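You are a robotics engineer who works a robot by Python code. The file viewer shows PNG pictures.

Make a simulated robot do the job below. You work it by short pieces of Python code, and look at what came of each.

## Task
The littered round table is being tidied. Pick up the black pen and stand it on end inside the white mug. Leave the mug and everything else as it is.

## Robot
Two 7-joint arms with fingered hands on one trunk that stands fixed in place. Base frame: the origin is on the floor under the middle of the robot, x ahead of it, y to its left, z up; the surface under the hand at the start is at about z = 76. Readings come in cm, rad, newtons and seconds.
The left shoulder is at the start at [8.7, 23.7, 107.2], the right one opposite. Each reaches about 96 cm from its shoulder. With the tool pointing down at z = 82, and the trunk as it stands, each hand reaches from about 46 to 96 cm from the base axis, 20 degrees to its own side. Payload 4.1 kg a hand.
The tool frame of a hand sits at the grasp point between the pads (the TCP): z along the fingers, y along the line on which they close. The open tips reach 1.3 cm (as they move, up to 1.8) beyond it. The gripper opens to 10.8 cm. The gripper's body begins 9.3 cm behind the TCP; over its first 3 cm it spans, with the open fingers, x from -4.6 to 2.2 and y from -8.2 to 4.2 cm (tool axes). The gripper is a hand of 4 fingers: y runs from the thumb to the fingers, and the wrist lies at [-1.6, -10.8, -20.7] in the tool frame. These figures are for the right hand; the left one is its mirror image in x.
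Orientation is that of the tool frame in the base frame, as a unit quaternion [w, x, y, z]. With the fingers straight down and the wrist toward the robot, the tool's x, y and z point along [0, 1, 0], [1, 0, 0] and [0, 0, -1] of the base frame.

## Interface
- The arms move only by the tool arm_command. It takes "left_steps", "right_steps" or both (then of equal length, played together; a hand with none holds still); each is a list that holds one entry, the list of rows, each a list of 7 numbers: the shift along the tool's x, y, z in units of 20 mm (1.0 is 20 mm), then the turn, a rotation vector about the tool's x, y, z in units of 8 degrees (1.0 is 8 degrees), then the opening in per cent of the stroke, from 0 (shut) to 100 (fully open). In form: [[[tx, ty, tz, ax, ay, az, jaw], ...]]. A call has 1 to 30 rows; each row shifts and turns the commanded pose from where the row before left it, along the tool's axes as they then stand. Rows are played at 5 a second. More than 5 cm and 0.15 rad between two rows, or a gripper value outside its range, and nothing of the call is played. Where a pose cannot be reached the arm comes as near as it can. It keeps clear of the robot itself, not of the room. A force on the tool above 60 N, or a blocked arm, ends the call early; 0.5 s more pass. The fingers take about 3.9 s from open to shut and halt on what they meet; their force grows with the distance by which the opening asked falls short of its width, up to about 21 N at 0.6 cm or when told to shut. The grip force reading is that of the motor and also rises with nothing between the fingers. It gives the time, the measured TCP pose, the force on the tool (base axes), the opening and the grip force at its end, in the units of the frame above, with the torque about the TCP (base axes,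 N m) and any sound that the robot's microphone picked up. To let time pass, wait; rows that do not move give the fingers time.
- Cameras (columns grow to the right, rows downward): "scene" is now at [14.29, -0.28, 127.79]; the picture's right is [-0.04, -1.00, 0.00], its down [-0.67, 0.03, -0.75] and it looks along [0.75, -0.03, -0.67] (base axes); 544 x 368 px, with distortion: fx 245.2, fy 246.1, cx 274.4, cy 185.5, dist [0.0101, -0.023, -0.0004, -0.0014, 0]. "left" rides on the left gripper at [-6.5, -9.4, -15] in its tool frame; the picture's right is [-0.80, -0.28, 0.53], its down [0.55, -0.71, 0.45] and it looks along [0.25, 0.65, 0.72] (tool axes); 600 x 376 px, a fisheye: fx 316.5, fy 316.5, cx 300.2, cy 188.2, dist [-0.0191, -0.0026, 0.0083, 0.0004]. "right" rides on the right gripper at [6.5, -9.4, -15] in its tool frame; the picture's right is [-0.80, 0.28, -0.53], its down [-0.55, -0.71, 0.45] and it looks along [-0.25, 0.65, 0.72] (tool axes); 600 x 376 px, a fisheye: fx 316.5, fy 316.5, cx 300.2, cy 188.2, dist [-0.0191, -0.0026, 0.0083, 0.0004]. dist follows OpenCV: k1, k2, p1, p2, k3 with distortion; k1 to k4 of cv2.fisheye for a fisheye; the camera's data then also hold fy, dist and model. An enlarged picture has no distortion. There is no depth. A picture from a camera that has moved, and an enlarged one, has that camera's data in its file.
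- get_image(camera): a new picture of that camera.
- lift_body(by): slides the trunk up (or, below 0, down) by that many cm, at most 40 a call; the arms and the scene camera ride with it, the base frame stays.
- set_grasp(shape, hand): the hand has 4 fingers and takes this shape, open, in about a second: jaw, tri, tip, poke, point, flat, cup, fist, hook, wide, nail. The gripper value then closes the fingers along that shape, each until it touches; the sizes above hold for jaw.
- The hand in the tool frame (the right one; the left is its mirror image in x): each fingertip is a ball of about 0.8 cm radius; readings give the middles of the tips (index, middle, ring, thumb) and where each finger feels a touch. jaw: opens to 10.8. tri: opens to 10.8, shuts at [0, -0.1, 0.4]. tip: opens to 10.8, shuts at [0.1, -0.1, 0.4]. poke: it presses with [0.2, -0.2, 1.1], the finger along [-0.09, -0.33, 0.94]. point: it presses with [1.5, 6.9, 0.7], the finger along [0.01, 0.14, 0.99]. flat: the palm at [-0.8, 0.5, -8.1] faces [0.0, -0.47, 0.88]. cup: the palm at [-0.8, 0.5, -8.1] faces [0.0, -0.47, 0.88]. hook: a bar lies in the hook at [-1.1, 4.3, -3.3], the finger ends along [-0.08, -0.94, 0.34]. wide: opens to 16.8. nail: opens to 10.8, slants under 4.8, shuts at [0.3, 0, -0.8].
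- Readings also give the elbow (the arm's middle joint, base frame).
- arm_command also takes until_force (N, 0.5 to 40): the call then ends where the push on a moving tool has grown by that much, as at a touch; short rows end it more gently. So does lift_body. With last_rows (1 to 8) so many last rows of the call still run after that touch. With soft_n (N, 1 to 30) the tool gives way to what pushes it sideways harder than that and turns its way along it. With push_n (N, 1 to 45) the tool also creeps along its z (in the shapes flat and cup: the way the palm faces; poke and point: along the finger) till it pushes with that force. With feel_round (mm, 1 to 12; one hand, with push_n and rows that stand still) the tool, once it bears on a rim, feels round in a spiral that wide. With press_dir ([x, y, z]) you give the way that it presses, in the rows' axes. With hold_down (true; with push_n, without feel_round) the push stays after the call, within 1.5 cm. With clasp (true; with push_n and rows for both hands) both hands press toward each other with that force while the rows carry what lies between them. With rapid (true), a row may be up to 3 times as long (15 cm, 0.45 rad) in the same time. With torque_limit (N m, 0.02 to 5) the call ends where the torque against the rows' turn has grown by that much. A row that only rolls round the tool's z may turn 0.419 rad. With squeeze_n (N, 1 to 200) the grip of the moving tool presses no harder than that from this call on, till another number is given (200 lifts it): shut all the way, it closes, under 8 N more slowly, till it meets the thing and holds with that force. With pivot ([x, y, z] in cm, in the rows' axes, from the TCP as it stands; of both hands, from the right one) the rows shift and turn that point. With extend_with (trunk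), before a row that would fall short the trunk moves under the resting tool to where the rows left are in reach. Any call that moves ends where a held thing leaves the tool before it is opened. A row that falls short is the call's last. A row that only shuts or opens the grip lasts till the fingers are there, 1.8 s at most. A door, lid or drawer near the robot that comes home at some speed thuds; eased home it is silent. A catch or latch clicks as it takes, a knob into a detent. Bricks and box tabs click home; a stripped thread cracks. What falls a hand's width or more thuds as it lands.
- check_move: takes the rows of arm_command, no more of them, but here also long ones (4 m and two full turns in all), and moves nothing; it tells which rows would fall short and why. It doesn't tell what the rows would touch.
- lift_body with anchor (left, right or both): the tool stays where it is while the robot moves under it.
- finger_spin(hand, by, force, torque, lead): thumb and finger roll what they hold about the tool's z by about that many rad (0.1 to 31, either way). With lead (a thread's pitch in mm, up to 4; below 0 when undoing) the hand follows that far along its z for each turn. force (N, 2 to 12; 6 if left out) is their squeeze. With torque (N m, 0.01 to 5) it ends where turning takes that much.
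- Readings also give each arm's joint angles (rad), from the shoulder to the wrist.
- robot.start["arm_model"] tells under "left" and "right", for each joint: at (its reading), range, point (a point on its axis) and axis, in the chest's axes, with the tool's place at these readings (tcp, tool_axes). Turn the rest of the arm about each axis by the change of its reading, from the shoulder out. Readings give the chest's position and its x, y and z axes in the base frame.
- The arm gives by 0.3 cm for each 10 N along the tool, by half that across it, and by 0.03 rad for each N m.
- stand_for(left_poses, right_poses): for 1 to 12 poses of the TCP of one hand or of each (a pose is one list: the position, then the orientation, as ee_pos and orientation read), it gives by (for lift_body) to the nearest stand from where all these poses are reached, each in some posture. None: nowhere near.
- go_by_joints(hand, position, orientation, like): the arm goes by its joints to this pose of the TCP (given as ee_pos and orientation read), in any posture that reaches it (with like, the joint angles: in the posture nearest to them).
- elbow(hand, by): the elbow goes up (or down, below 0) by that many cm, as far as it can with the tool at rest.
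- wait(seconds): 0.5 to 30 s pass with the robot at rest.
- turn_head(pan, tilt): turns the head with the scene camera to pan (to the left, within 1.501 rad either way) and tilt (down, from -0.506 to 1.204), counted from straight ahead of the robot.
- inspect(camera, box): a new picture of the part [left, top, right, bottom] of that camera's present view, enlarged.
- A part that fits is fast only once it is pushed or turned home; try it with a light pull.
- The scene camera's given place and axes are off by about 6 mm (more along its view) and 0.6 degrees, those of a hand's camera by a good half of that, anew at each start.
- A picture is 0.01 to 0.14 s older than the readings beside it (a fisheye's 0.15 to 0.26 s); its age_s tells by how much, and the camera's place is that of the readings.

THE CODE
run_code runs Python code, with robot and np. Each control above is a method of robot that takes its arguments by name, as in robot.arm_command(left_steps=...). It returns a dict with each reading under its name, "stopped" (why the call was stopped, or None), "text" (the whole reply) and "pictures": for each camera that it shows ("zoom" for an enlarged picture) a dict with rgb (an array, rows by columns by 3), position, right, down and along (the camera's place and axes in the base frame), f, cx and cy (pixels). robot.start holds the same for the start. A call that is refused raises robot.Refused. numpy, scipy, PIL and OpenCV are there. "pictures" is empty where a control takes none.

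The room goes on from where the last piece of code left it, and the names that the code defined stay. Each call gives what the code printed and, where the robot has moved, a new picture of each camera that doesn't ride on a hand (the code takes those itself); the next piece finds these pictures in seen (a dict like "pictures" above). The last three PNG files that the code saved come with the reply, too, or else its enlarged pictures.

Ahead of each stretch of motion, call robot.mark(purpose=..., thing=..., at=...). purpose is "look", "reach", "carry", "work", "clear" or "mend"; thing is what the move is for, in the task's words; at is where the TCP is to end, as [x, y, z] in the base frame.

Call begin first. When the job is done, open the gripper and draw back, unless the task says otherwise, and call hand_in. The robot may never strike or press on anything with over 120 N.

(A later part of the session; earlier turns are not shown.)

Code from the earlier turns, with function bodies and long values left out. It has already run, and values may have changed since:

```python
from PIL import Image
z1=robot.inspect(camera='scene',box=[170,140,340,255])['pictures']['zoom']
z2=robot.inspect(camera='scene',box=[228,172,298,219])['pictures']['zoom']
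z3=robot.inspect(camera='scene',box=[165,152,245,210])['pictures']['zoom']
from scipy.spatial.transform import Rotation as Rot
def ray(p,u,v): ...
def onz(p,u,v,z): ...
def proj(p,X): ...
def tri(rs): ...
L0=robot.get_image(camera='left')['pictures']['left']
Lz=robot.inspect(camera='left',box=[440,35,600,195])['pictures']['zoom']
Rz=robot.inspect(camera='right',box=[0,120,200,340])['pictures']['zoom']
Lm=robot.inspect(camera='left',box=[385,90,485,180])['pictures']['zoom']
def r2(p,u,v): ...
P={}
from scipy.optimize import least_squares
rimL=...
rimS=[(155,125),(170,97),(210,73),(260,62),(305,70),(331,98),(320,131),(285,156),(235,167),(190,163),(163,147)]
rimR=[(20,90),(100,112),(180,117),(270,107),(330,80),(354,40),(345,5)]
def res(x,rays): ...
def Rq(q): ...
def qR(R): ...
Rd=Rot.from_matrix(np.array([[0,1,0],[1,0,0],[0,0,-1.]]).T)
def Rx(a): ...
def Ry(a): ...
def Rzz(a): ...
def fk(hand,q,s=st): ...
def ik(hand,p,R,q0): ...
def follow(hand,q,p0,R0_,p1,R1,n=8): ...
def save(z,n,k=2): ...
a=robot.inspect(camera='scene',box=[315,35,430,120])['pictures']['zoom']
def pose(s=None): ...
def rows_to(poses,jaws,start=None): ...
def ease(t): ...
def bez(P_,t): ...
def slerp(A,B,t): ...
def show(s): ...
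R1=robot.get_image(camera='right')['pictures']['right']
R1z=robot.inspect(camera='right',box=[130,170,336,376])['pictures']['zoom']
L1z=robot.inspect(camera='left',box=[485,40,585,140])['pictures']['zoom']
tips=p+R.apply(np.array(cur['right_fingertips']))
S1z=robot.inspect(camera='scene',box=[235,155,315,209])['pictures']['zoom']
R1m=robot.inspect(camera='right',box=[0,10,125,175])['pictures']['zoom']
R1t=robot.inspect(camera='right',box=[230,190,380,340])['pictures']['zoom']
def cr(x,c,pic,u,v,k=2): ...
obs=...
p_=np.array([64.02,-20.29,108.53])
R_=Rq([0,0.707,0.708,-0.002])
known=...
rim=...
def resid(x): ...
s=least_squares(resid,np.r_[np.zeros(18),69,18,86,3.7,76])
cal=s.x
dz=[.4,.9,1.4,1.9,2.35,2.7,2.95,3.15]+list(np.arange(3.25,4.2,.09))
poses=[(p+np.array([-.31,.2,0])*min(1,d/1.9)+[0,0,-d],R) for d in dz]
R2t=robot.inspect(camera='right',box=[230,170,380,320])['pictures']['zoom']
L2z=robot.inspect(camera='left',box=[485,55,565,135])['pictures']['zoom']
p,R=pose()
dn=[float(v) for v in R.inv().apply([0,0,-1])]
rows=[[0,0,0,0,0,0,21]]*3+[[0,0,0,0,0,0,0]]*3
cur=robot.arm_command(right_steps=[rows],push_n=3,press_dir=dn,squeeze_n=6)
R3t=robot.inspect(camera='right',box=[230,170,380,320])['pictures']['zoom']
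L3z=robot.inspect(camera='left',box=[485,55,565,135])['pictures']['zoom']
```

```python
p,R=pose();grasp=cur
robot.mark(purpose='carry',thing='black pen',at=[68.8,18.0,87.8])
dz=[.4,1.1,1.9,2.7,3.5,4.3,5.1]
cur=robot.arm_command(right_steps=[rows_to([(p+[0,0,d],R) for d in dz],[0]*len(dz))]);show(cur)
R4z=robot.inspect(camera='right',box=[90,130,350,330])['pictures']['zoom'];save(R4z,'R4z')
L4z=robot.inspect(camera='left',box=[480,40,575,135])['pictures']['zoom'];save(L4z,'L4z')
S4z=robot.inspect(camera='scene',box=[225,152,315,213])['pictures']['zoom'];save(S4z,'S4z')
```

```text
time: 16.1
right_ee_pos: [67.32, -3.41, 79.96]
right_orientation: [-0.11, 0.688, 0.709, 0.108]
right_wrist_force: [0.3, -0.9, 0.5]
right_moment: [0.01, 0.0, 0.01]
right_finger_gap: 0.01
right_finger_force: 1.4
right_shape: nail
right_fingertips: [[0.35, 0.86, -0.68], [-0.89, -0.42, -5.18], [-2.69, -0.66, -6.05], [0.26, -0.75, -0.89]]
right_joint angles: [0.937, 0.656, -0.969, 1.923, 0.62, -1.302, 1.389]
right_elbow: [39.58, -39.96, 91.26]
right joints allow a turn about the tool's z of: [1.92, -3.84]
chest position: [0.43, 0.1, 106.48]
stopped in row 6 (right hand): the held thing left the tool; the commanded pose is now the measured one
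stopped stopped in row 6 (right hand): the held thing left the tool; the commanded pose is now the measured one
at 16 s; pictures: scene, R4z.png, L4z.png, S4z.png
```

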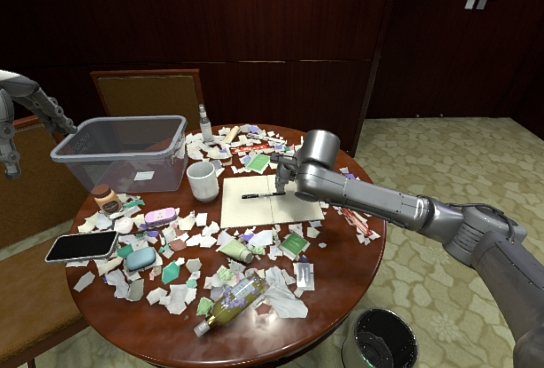

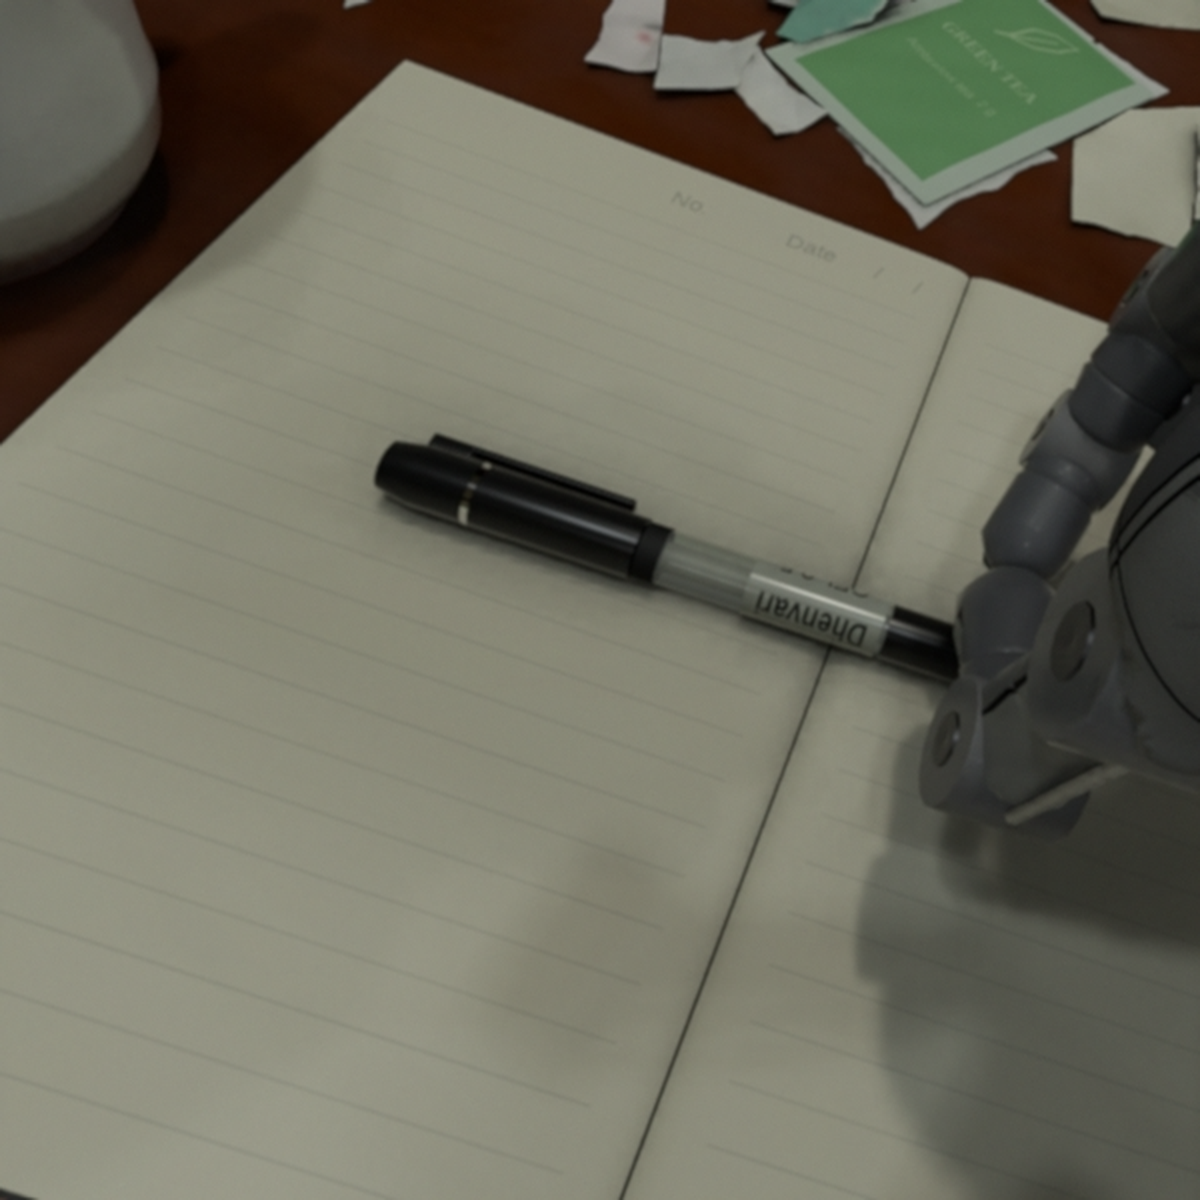

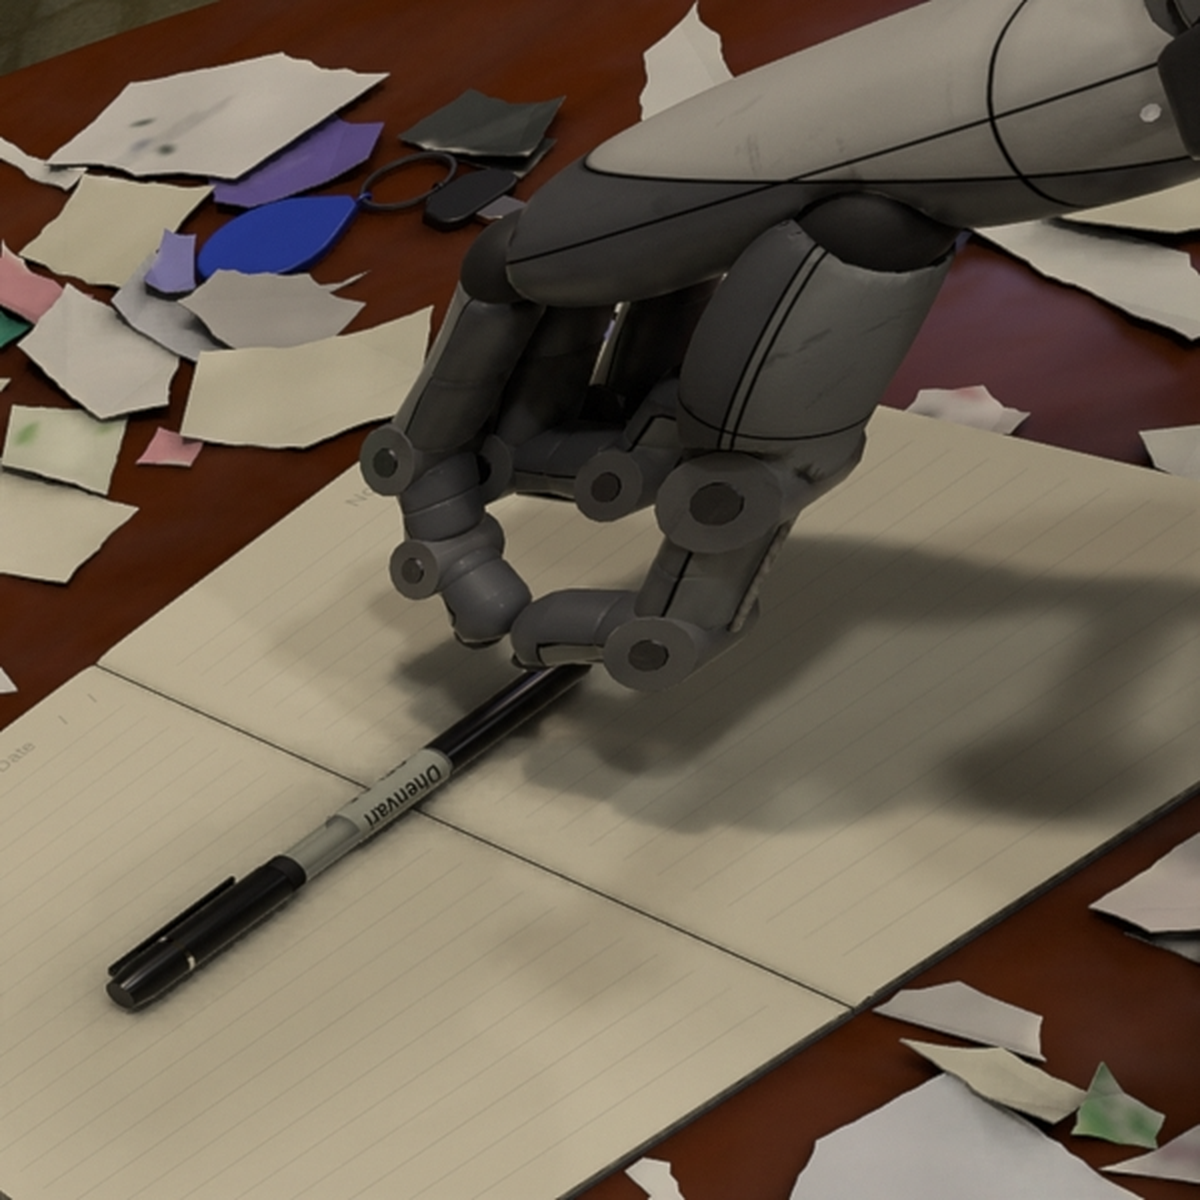

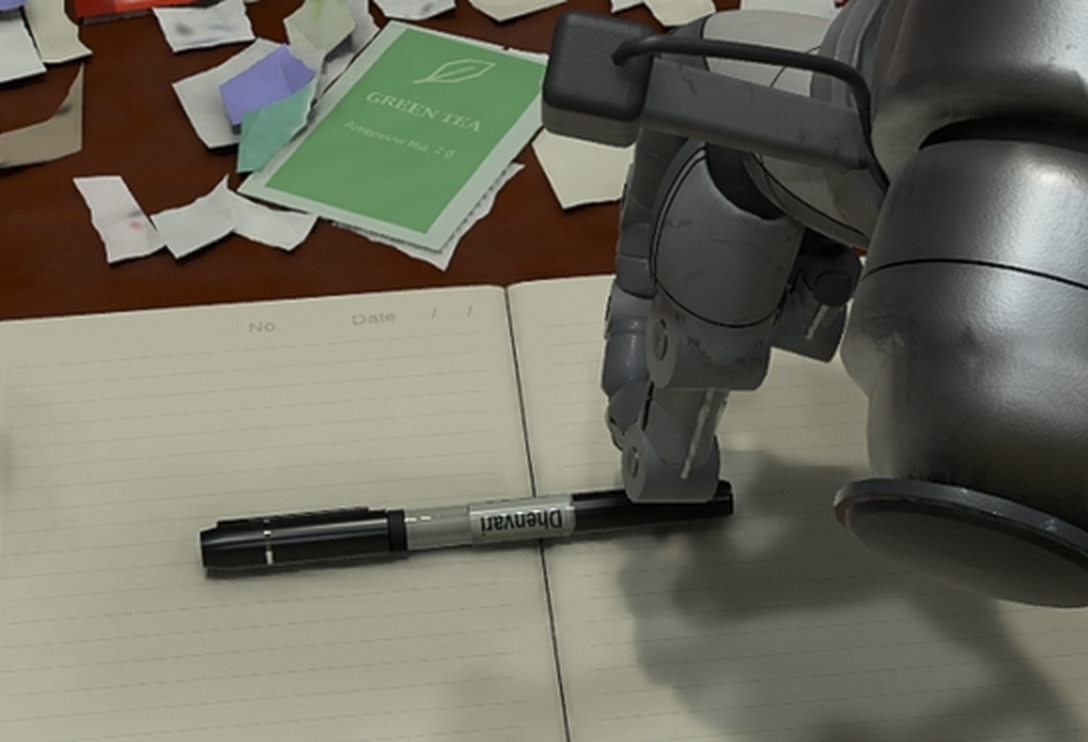

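```python
def crop(z,box,n,k=5,g=0.55):
    im=(255*(z['rgb']/255.)**g).astype(np.uint8)
    im=Image.fromarray(im).crop(box);im.resize((im.width*k,im.height*k),Image.BICUBIC).save(n+'.png')
p,R=pose();tp=p+R.apply(np.array(cur['right_fingertips']))
u,v=proj(L0,tp[0])[0];print(u,v)
Lt=robot.inspect(camera='left',box=[int(u-18),int(v-14),int(u+18),int(v+22)])['pictures']['zoom'];crop(Lt,(0,0,600,600),'Lt',2)
Rt=robot.inspect(camera='right',box=[275,200,355,280])['pictures']['zoom'];crop(Rt,(0,0,600,600),'Rt',2)
Lc=robot.inspect(camera='left',box=[484,98,520,134])['pictures']['zoom'];crop(Lc,(0,0,600,600),'Lc',2)
for k,v in {'cap':[(0,S4z,203,549),(1,L4z,120,993),(2,R4z,391,466)],'band':[(0,S4z,574,512),(1,L4z,437,759),(2,R4z,886,632)],'mouth':[(0,S4z,405,530),(1,L4z,290,871),(2,R4z,662,557)]}.items():
    X,e=tri([cr(cal,*o) for o in v]);P[k]=X;print(k,X,np.round(e,2))
```

```text
529.8137096566677 73.61369455363472
cap [66.808  7.235 77.058] [0.15 0.08 0.12]
band [67.742 -1.974 77.109] [0.15 0.09 0.12]
mouth [67.292  2.255 77.055] [0.14 0.08 0.15]
at 16 s; pictures: Lt.png, Rt.png, Lc.png
```

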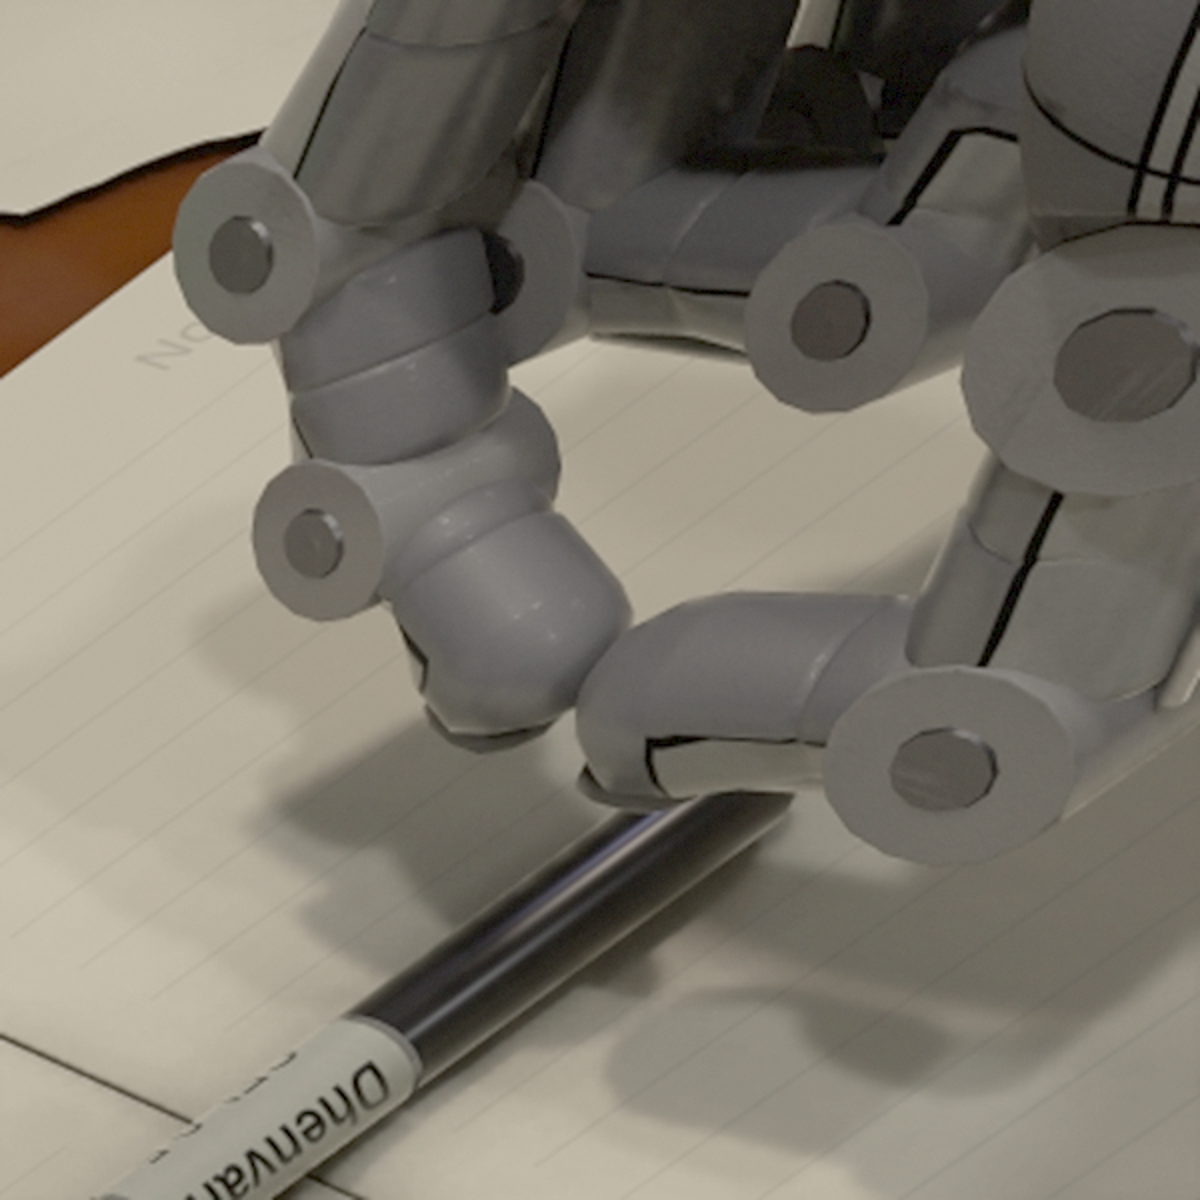

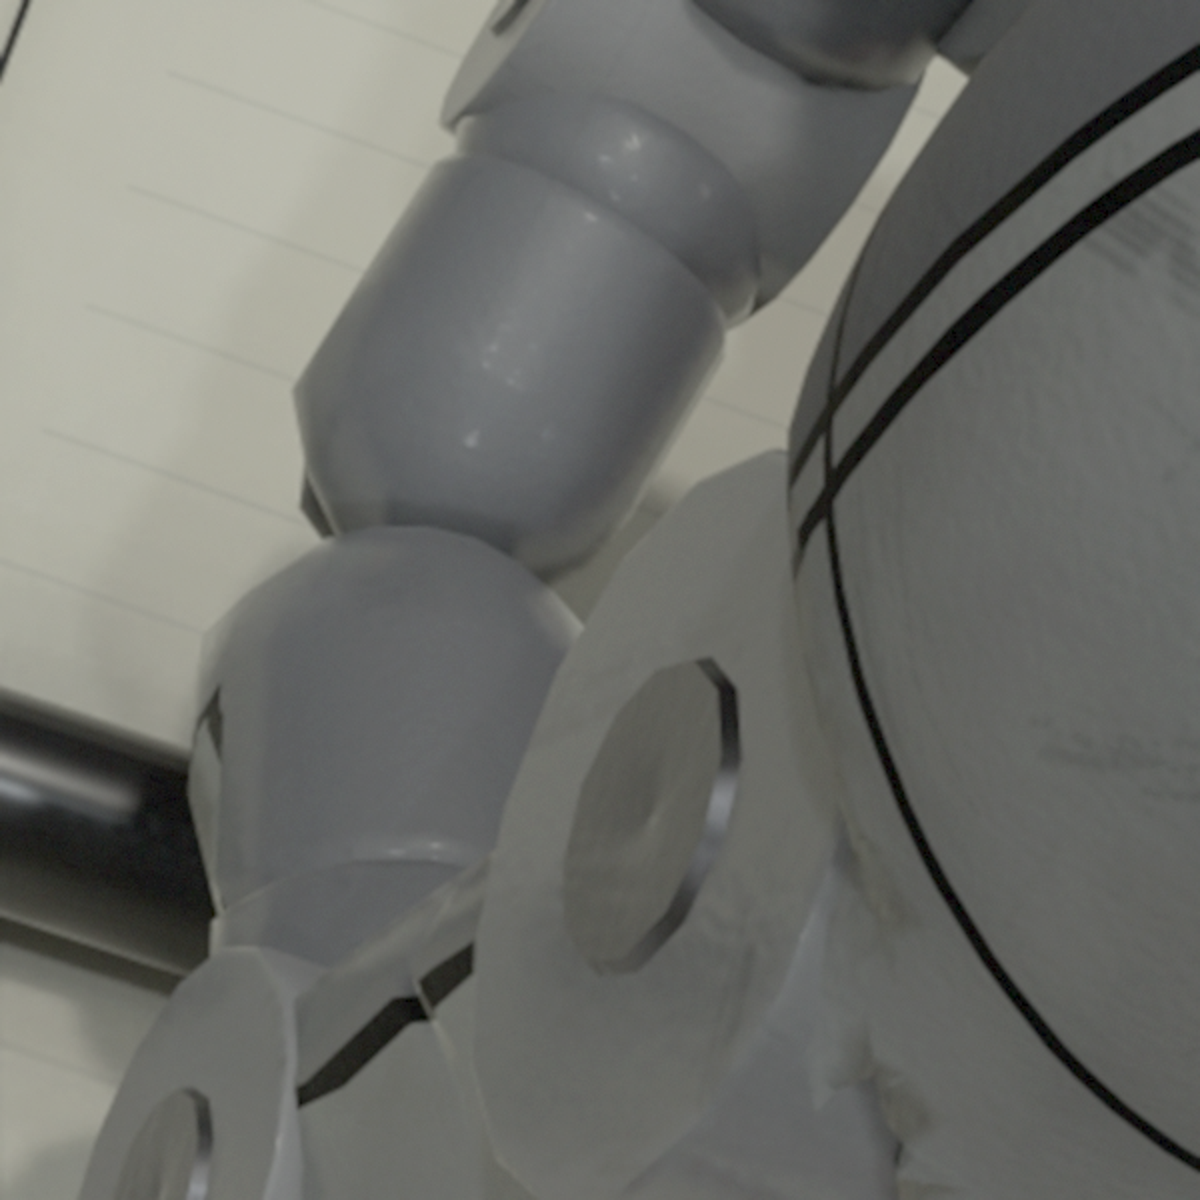

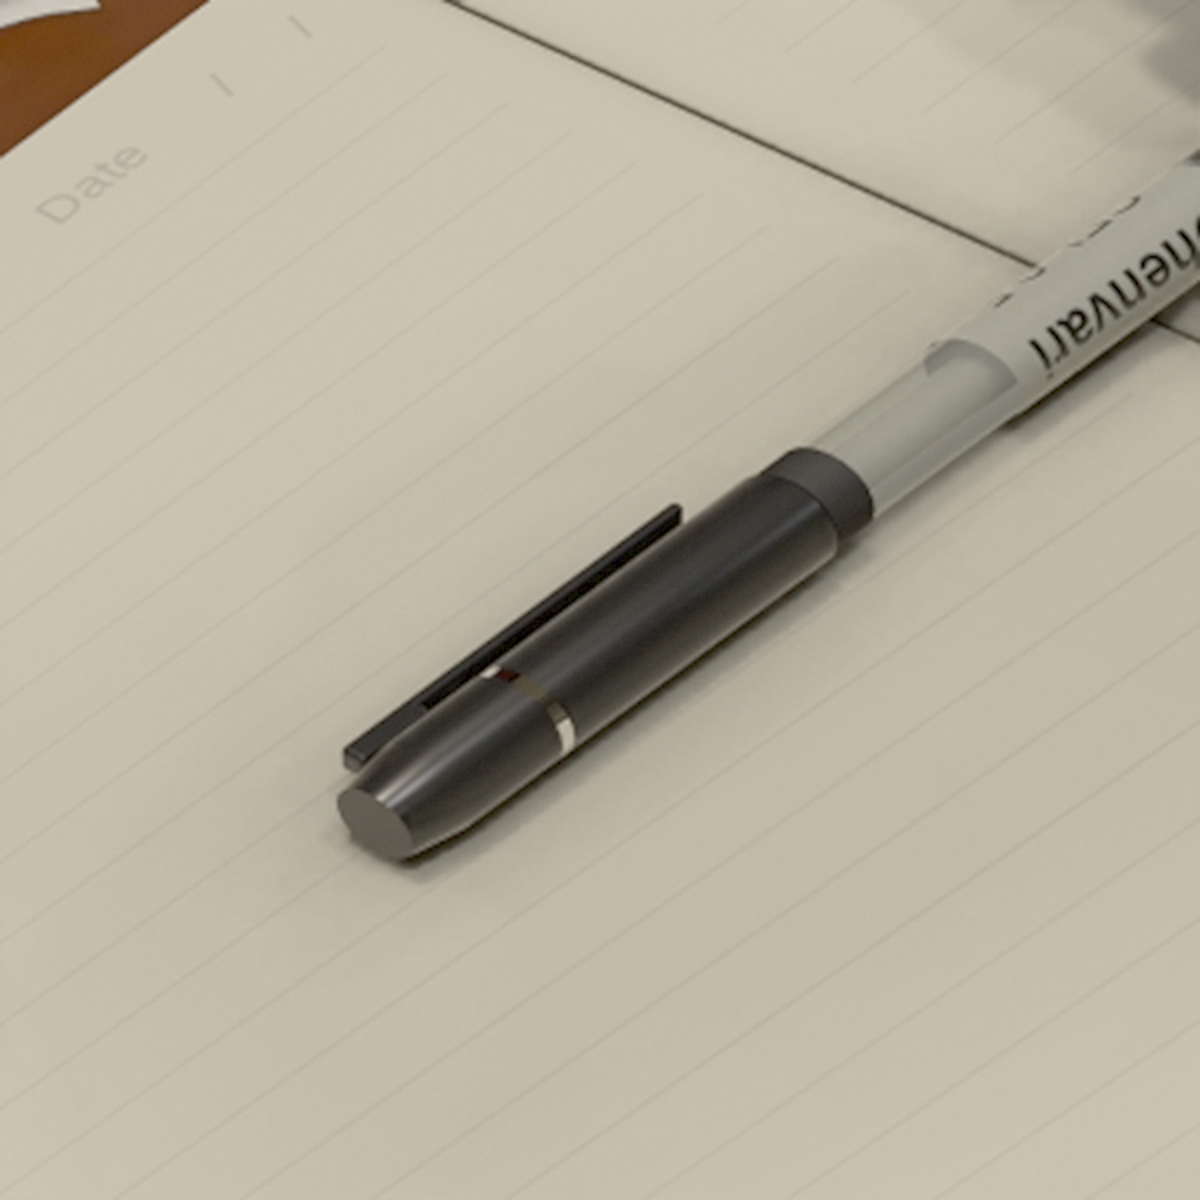

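```python
def conz(c,pic,u,v,z):
    o,d=cr(cal,c,pic,u,v);return o+d*(z-o[2])/d[2]
print('pinched',conz(1,L3z,85,975,76.8),conz(1,L3z,690,572,76.7))
print('now',conz(1,L4z,120,993,76.8),conz(1,L4z,437,762,76.78),conz(0,S4z,203,549,76.8),conz(0,S4z,574,512,76.78),conz(2,R4z,391,466,76.8),conz(2,R4z,886,632,76.78))
p,R=pose()
Rg=Rzz(2.5)*Rd
pg=np.array([67.42,0.05,76.9])
robot.mark(purpose='mend',thing='black pen',at=[67.42,0.05,76.35])
n=11;ts=[k/n for k in range(1,n+1)]
poses=[(bez([p,[pg[0],pg[1],79.9],pg+[0,0,1.0],pg],t),slerp(R,Rg,min(1,t*1.4))) for t in ts]
poses+=[(pg-[0,0,d],Rg) for d in np.arange(.15,1.0,.09)]
cur=robot.arm_command(right_steps=[rows_to(poses,[21]*len(poses))],until_force=3);show(cur)
R5t=robot.inspect(camera='right',box=[200,150,380,330])['pictures']['zoom'];save(R5t,'R5t')
L5z=robot.inspect(camera='left',box=[485,60,555,130])['pictures']['zoom'];save(L5z,'L5z')
```

```text
pinched [67.285  7.183 76.8  ] [67.881 -6.082 76.7  ]
now [67.007  7.032 76.8  ] [67.901 -2.24  76.78 ] [66.863  7.278 76.8  ] [67.876 -1.95  76.78 ] [67.044  7.437 76.8  ] [68.041 -1.922 76.78 ]
time: 20.7
right_ee_pos: [67.44, 0.07, 76.52]
right_orientation: [-0.002, 0.692, 0.722, 0.0]
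right_wrist_force: [-0.4, 0.2, 1.9]
right_moment: [0.03, -0.02, -0.01]
right_finger_gap: 2.22
right_finger_force: 0.0
right_shape: nail
right_fingertips: [[0.21, 1.91, -0.66], [-0.86, -0.44, -5.13], [-2.73, -0.73, -6.03], [0.01, -2.03, -0.86]]
right_touch: [[0.53, 1.59, 0.17], -, -, -]
right_joint angles: [1.065, 0.492, -1.148, 1.778, 0.538, -1.506, 1.356]
right_elbow: [43.0, -32.92, 92.37]
right joints allow a turn about the tool's z of: [1.92, -2.618]
chest position: [0.31, 0.13, 106.49]
stopped in row 19 (right hand): the force on the tool changed by as much as was asked; the commanded pose now lies on the row's line, as far along as the tool got
stopped stopped in row 19 (right hand): the force on the tool changed by as much as was asked; the commanded pose now lies on the row's line, as far along as the tool got
at 21 s; pictures: scene, R5t.png, L5z.png
```

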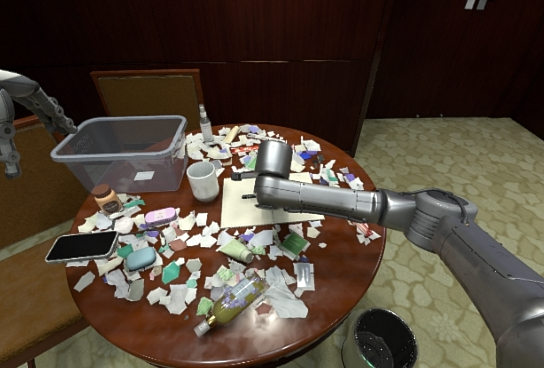

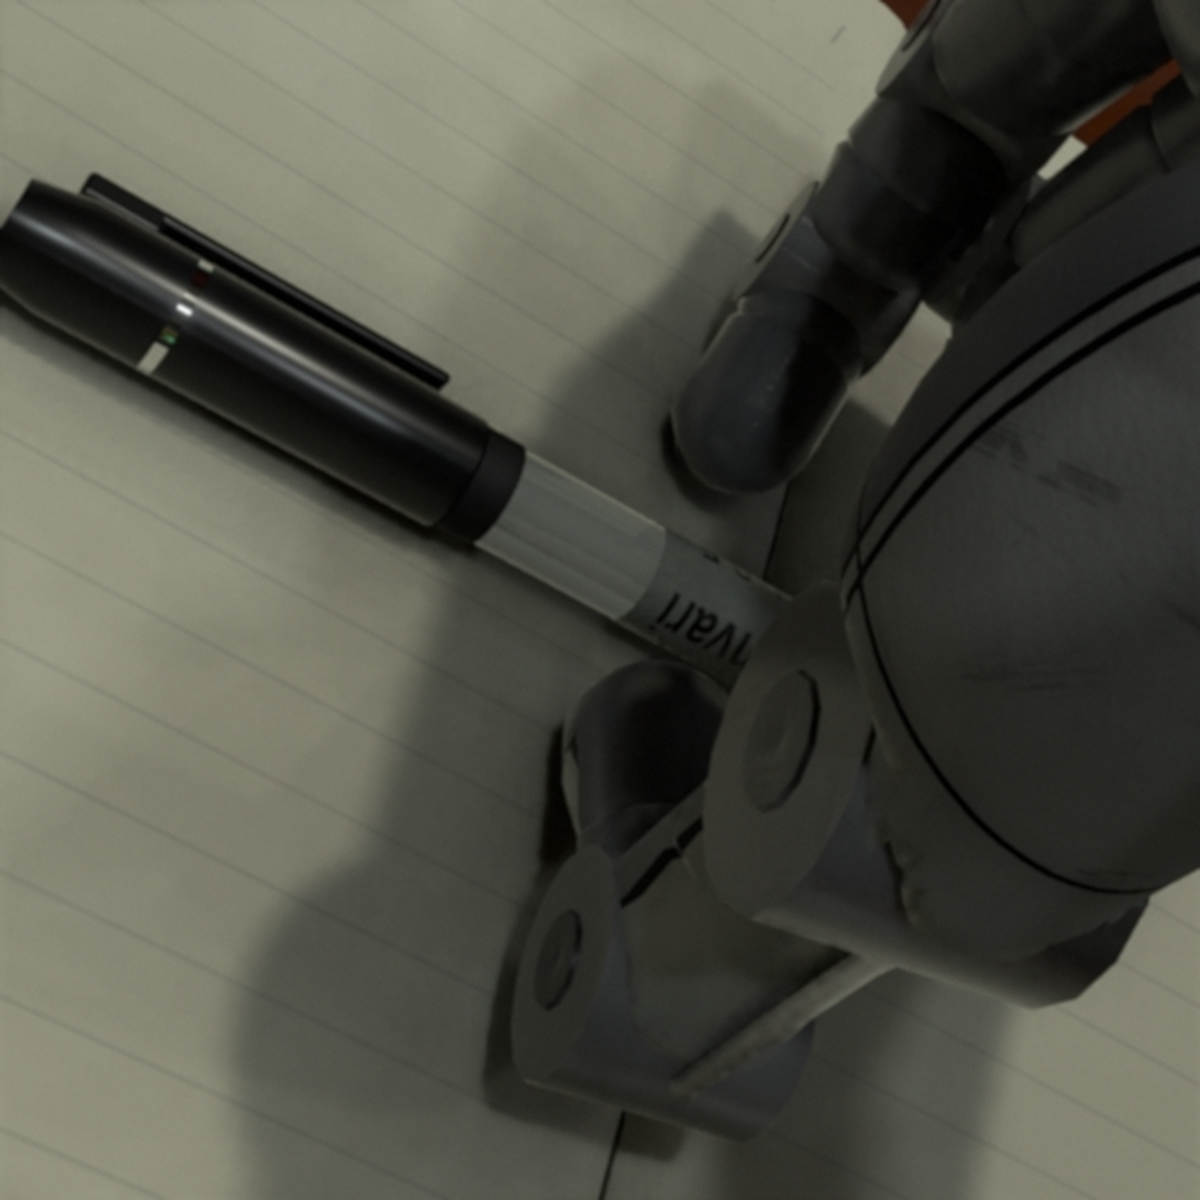

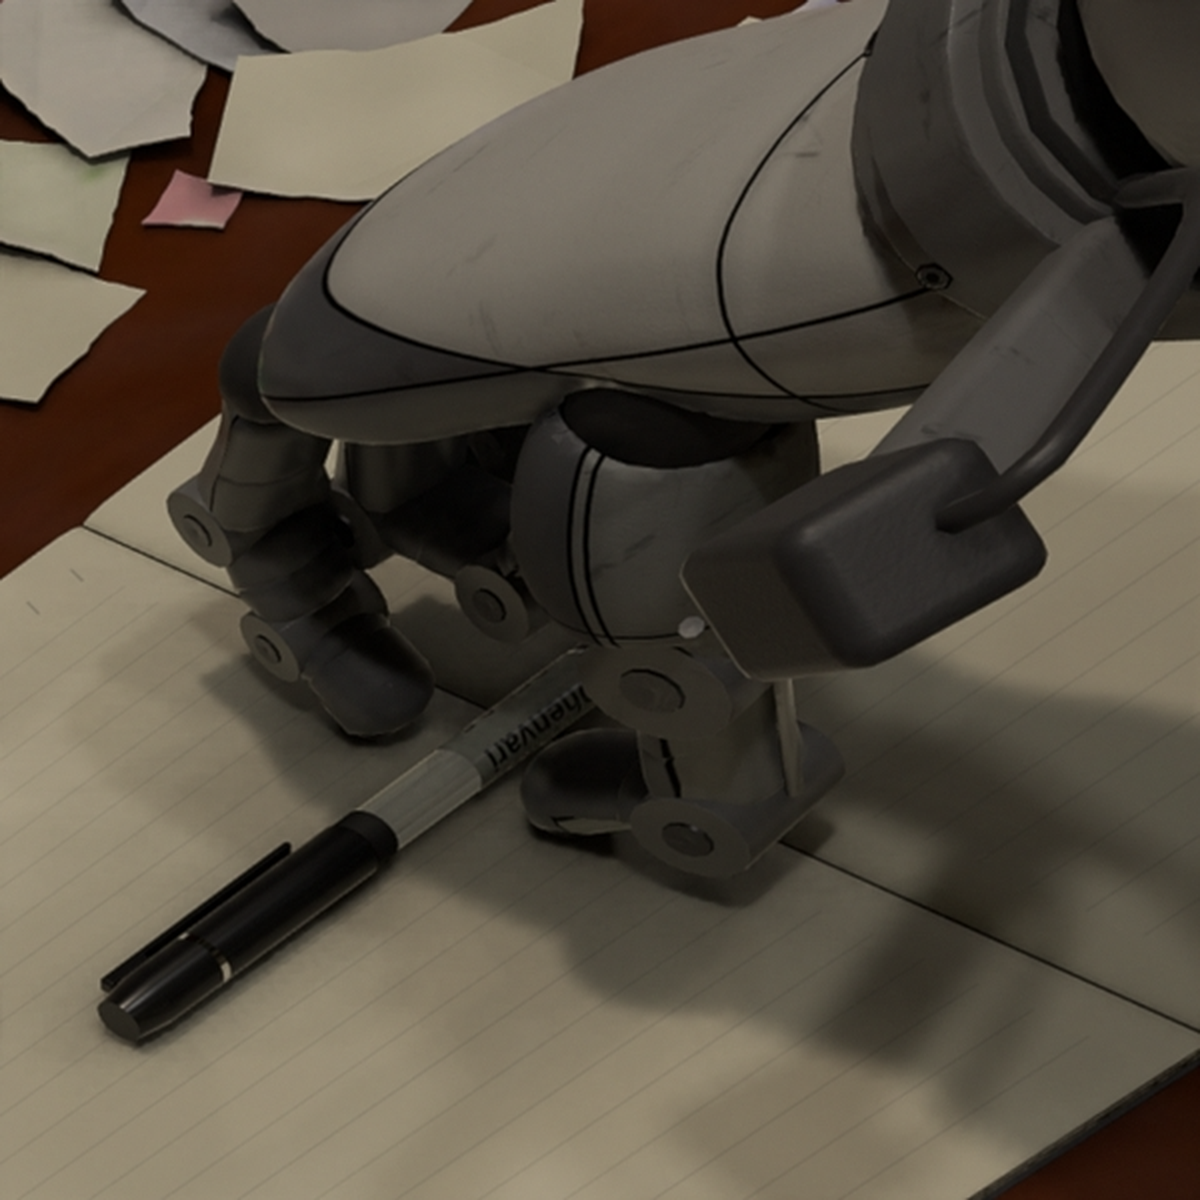

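```python
rows=[[0,0,.02,-1.25/8,0,0,21]]*2+[[0,0,0,0,0,0,21]]*2
cur=robot.arm_command(right_steps=[rows],push_n=4);show(cur)
t=cur.get('right_touch');print(t)
if t is not None and t[3] is not None and not isinstance(t[3],str):
    cur=robot.arm_command(right_steps=[[[0,0,0,0,0,0,0]]*3],push_n=3.5,squeeze_n=5);show(cur)
R6t=robot.inspect(camera='right',box=[200,150,380,330])['pictures']['zoom'];crop(R6t,(0,0,600,600),'R6t',2,.7)
L6z=robot.inspect(camera='left',box=[485,60,555,130])['pictures']['zoom'];crop(L6z,(0,0,600,600),'L6z',2,.7)
```

```text
time: 21.6
right_ee_pos: [67.41, 0.19, 76.49]
right_orientation: [0.012, 0.691, 0.722, 0.013]
right_wrist_force: [-1.2, 0.8, 5.0]
right_mean force: [-0.66, 0.58, 3.95]
right_moment: [0.02, 0.05, -0.02]
right_finger_gap: 2.29
right_finger_force: 0.1
right_shape: nail
right_fingertips: [[0.21, 1.91, -0.66], [-0.86, -0.44, -5.13], [-2.73, -0.73, -6.03], [0.01, -2.03, -0.86]]
right_touch: [[0.46, 1.61, 0.06], -, -, [0.59, -1.6, -0.02]]
right_joint angles: [1.054, 0.496, -1.162, 1.791, 0.485, -1.499, 1.372]
right_elbow: [42.86, -33.55, 91.97]
right joints allow a turn about the tool's z of: [1.745, -2.967]
chest position: [0.27, 0.13, 106.49]
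stopped None
[[0.46, 1.61, 0.06], None, None, [0.59, -1.6, -0.02]]
time: 23.5
right_ee_pos: [67.43, 0.03, 76.35]
right_orientation: [0.012, 0.691, 0.722, 0.013]
right_wrist_force: [-0.2, 0.3, 3.7]
right_mean force: [0.58, -0.14, 2.97]
right_moment: [0.01, -0.02, -0.01]
right_finger_gap: 0.63
right_finger_force: 5.7
right_shape: nail
right_fingertips: [[0.38, 0.96, -0.8], [-0.95, -0.43, -6.01], [-2.75, -0.66, -6.77], [0.19, -1.12, -0.89]]
right_touch: [[0.42, 0.53, -0.41], -, -, [0.33, -0.34, -0.8]]
right_joint angles: [1.052, 0.496, -1.162, 1.792, 0.483, -1.499, 1.372]
right_elbow: [42.66, -33.27, 91.75]
right joints allow a turn about the tool's z of: [1.745, -2.793]
chest position: [0.3, 0.13, 106.49]
stopped None
at 24 s; pictures: scene, R6t.png, L6z.png
```

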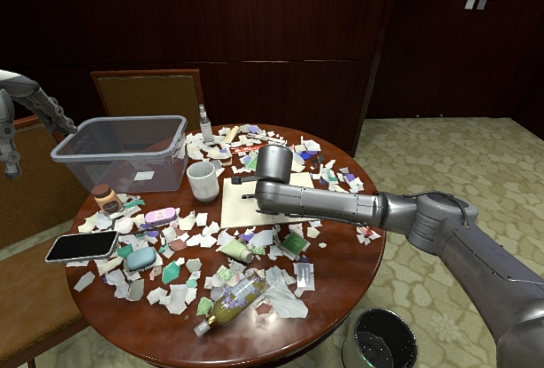

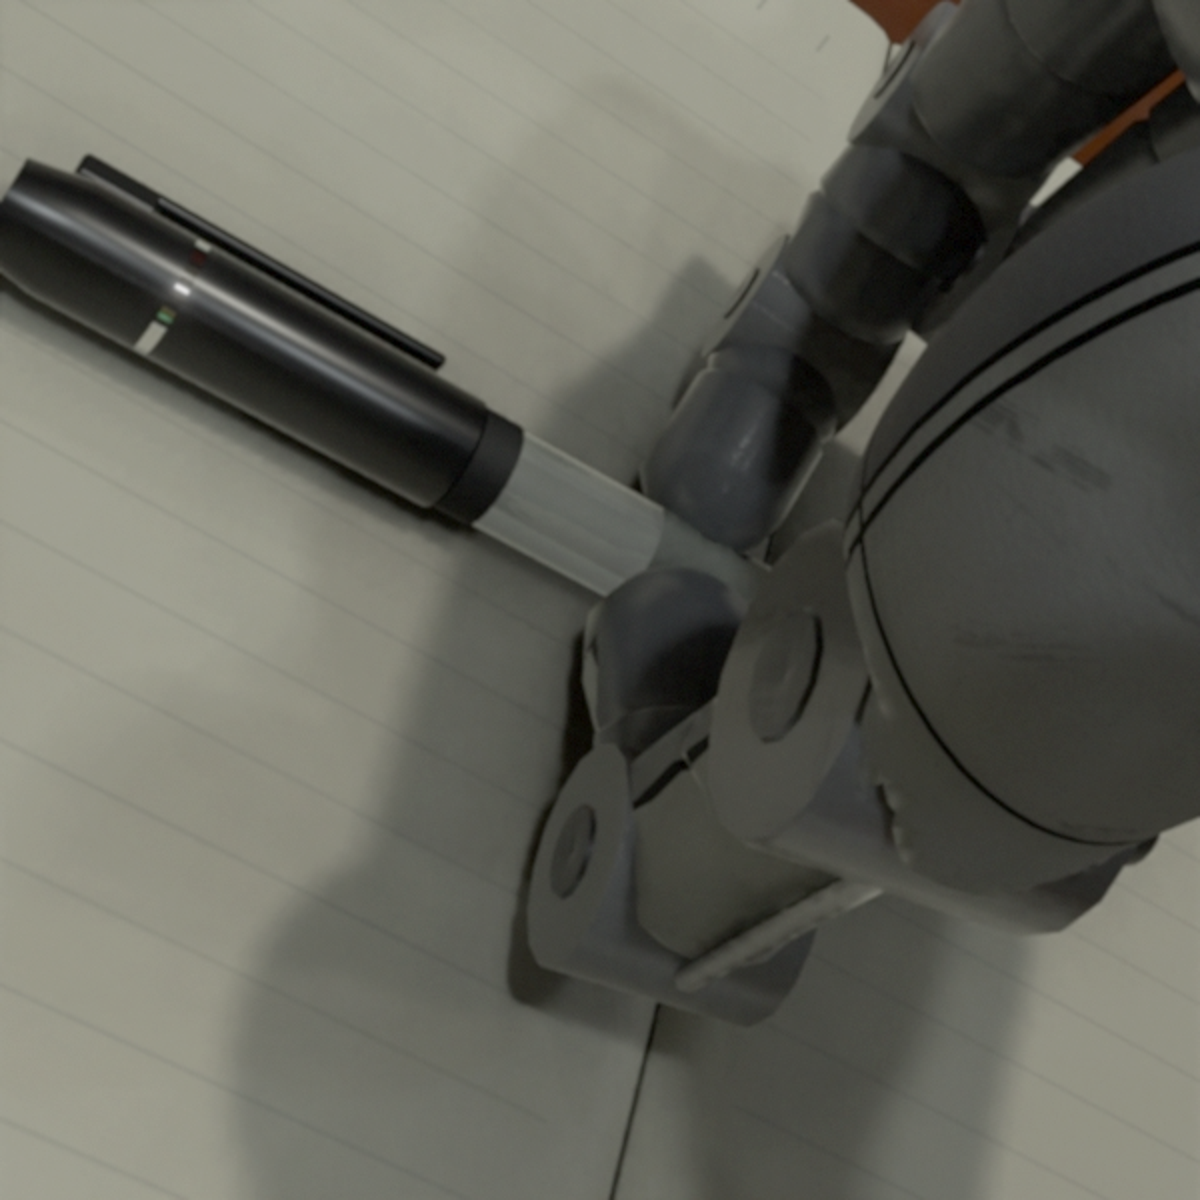

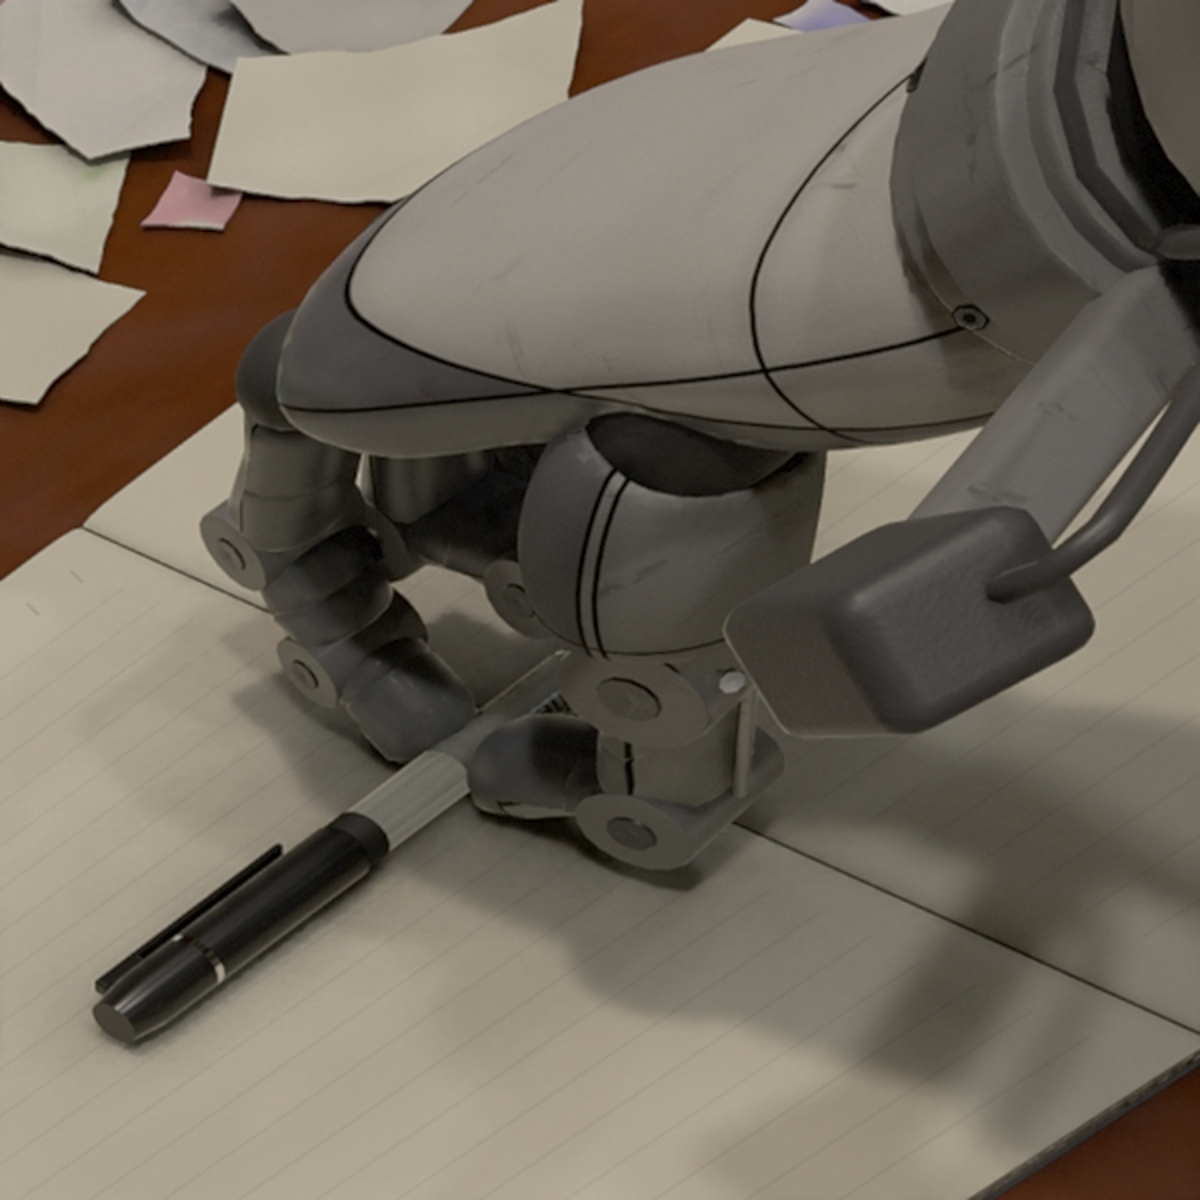

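```python
p,R=pose();grasp=cur
robot.mark(purpose='carry',thing='black pen',at=[68.8,18.0,87.8])
dz=[.4,1.1,1.9,2.7,3.5]
cur=robot.arm_command(right_steps=[rows_to([(p+[0,0,d],R) for d in dz],[0]*len(dz))]);show(cur)
R7z=robot.inspect(camera='right',box=[170,140,370,340])['pictures']['zoom']
L7z=robot.inspect(camera='left',box=[480,45,565,130])['pictures']['zoom']
crop(R7z,(0,0,600,600),'R7z',2,.7);crop(L7z,(0,0,600,600),'L7z',2,.7)
```

```text
time: 24.9
right_ee_pos: [67.31, 0.12, 79.7]
right_orientation: [0.014, 0.692, 0.722, 0.017]
right_wrist_force: [-0.1, 0.1, -0.4]
right_moment: [0.01, -0.03, 0.01]
right_finger_gap: 0.54
right_finger_force: 4.9
right_shape: nail
right_fingertips: [[0.38, 0.96, -0.8], [-0.97, -0.28, -6.03], [-2.72, -0.55, -6.91], [0.19, -1.07, -0.9]]
right_touch: [[0.2, 0.52, -0.65], -, -, [0.22, -0.39, -0.66]]
right_joint angles: [1.084, 0.508, -1.121, 1.833, 0.522, -1.548, 1.361]
right_elbow: [42.82, -33.27, 93.4]
right joints allow a turn about the tool's z of: [1.745, -2.967]
chest position: [0.33, 0.13, 106.49]
stopped None
at 25 s; pictures: scene, R7z.png, L7z.png
```

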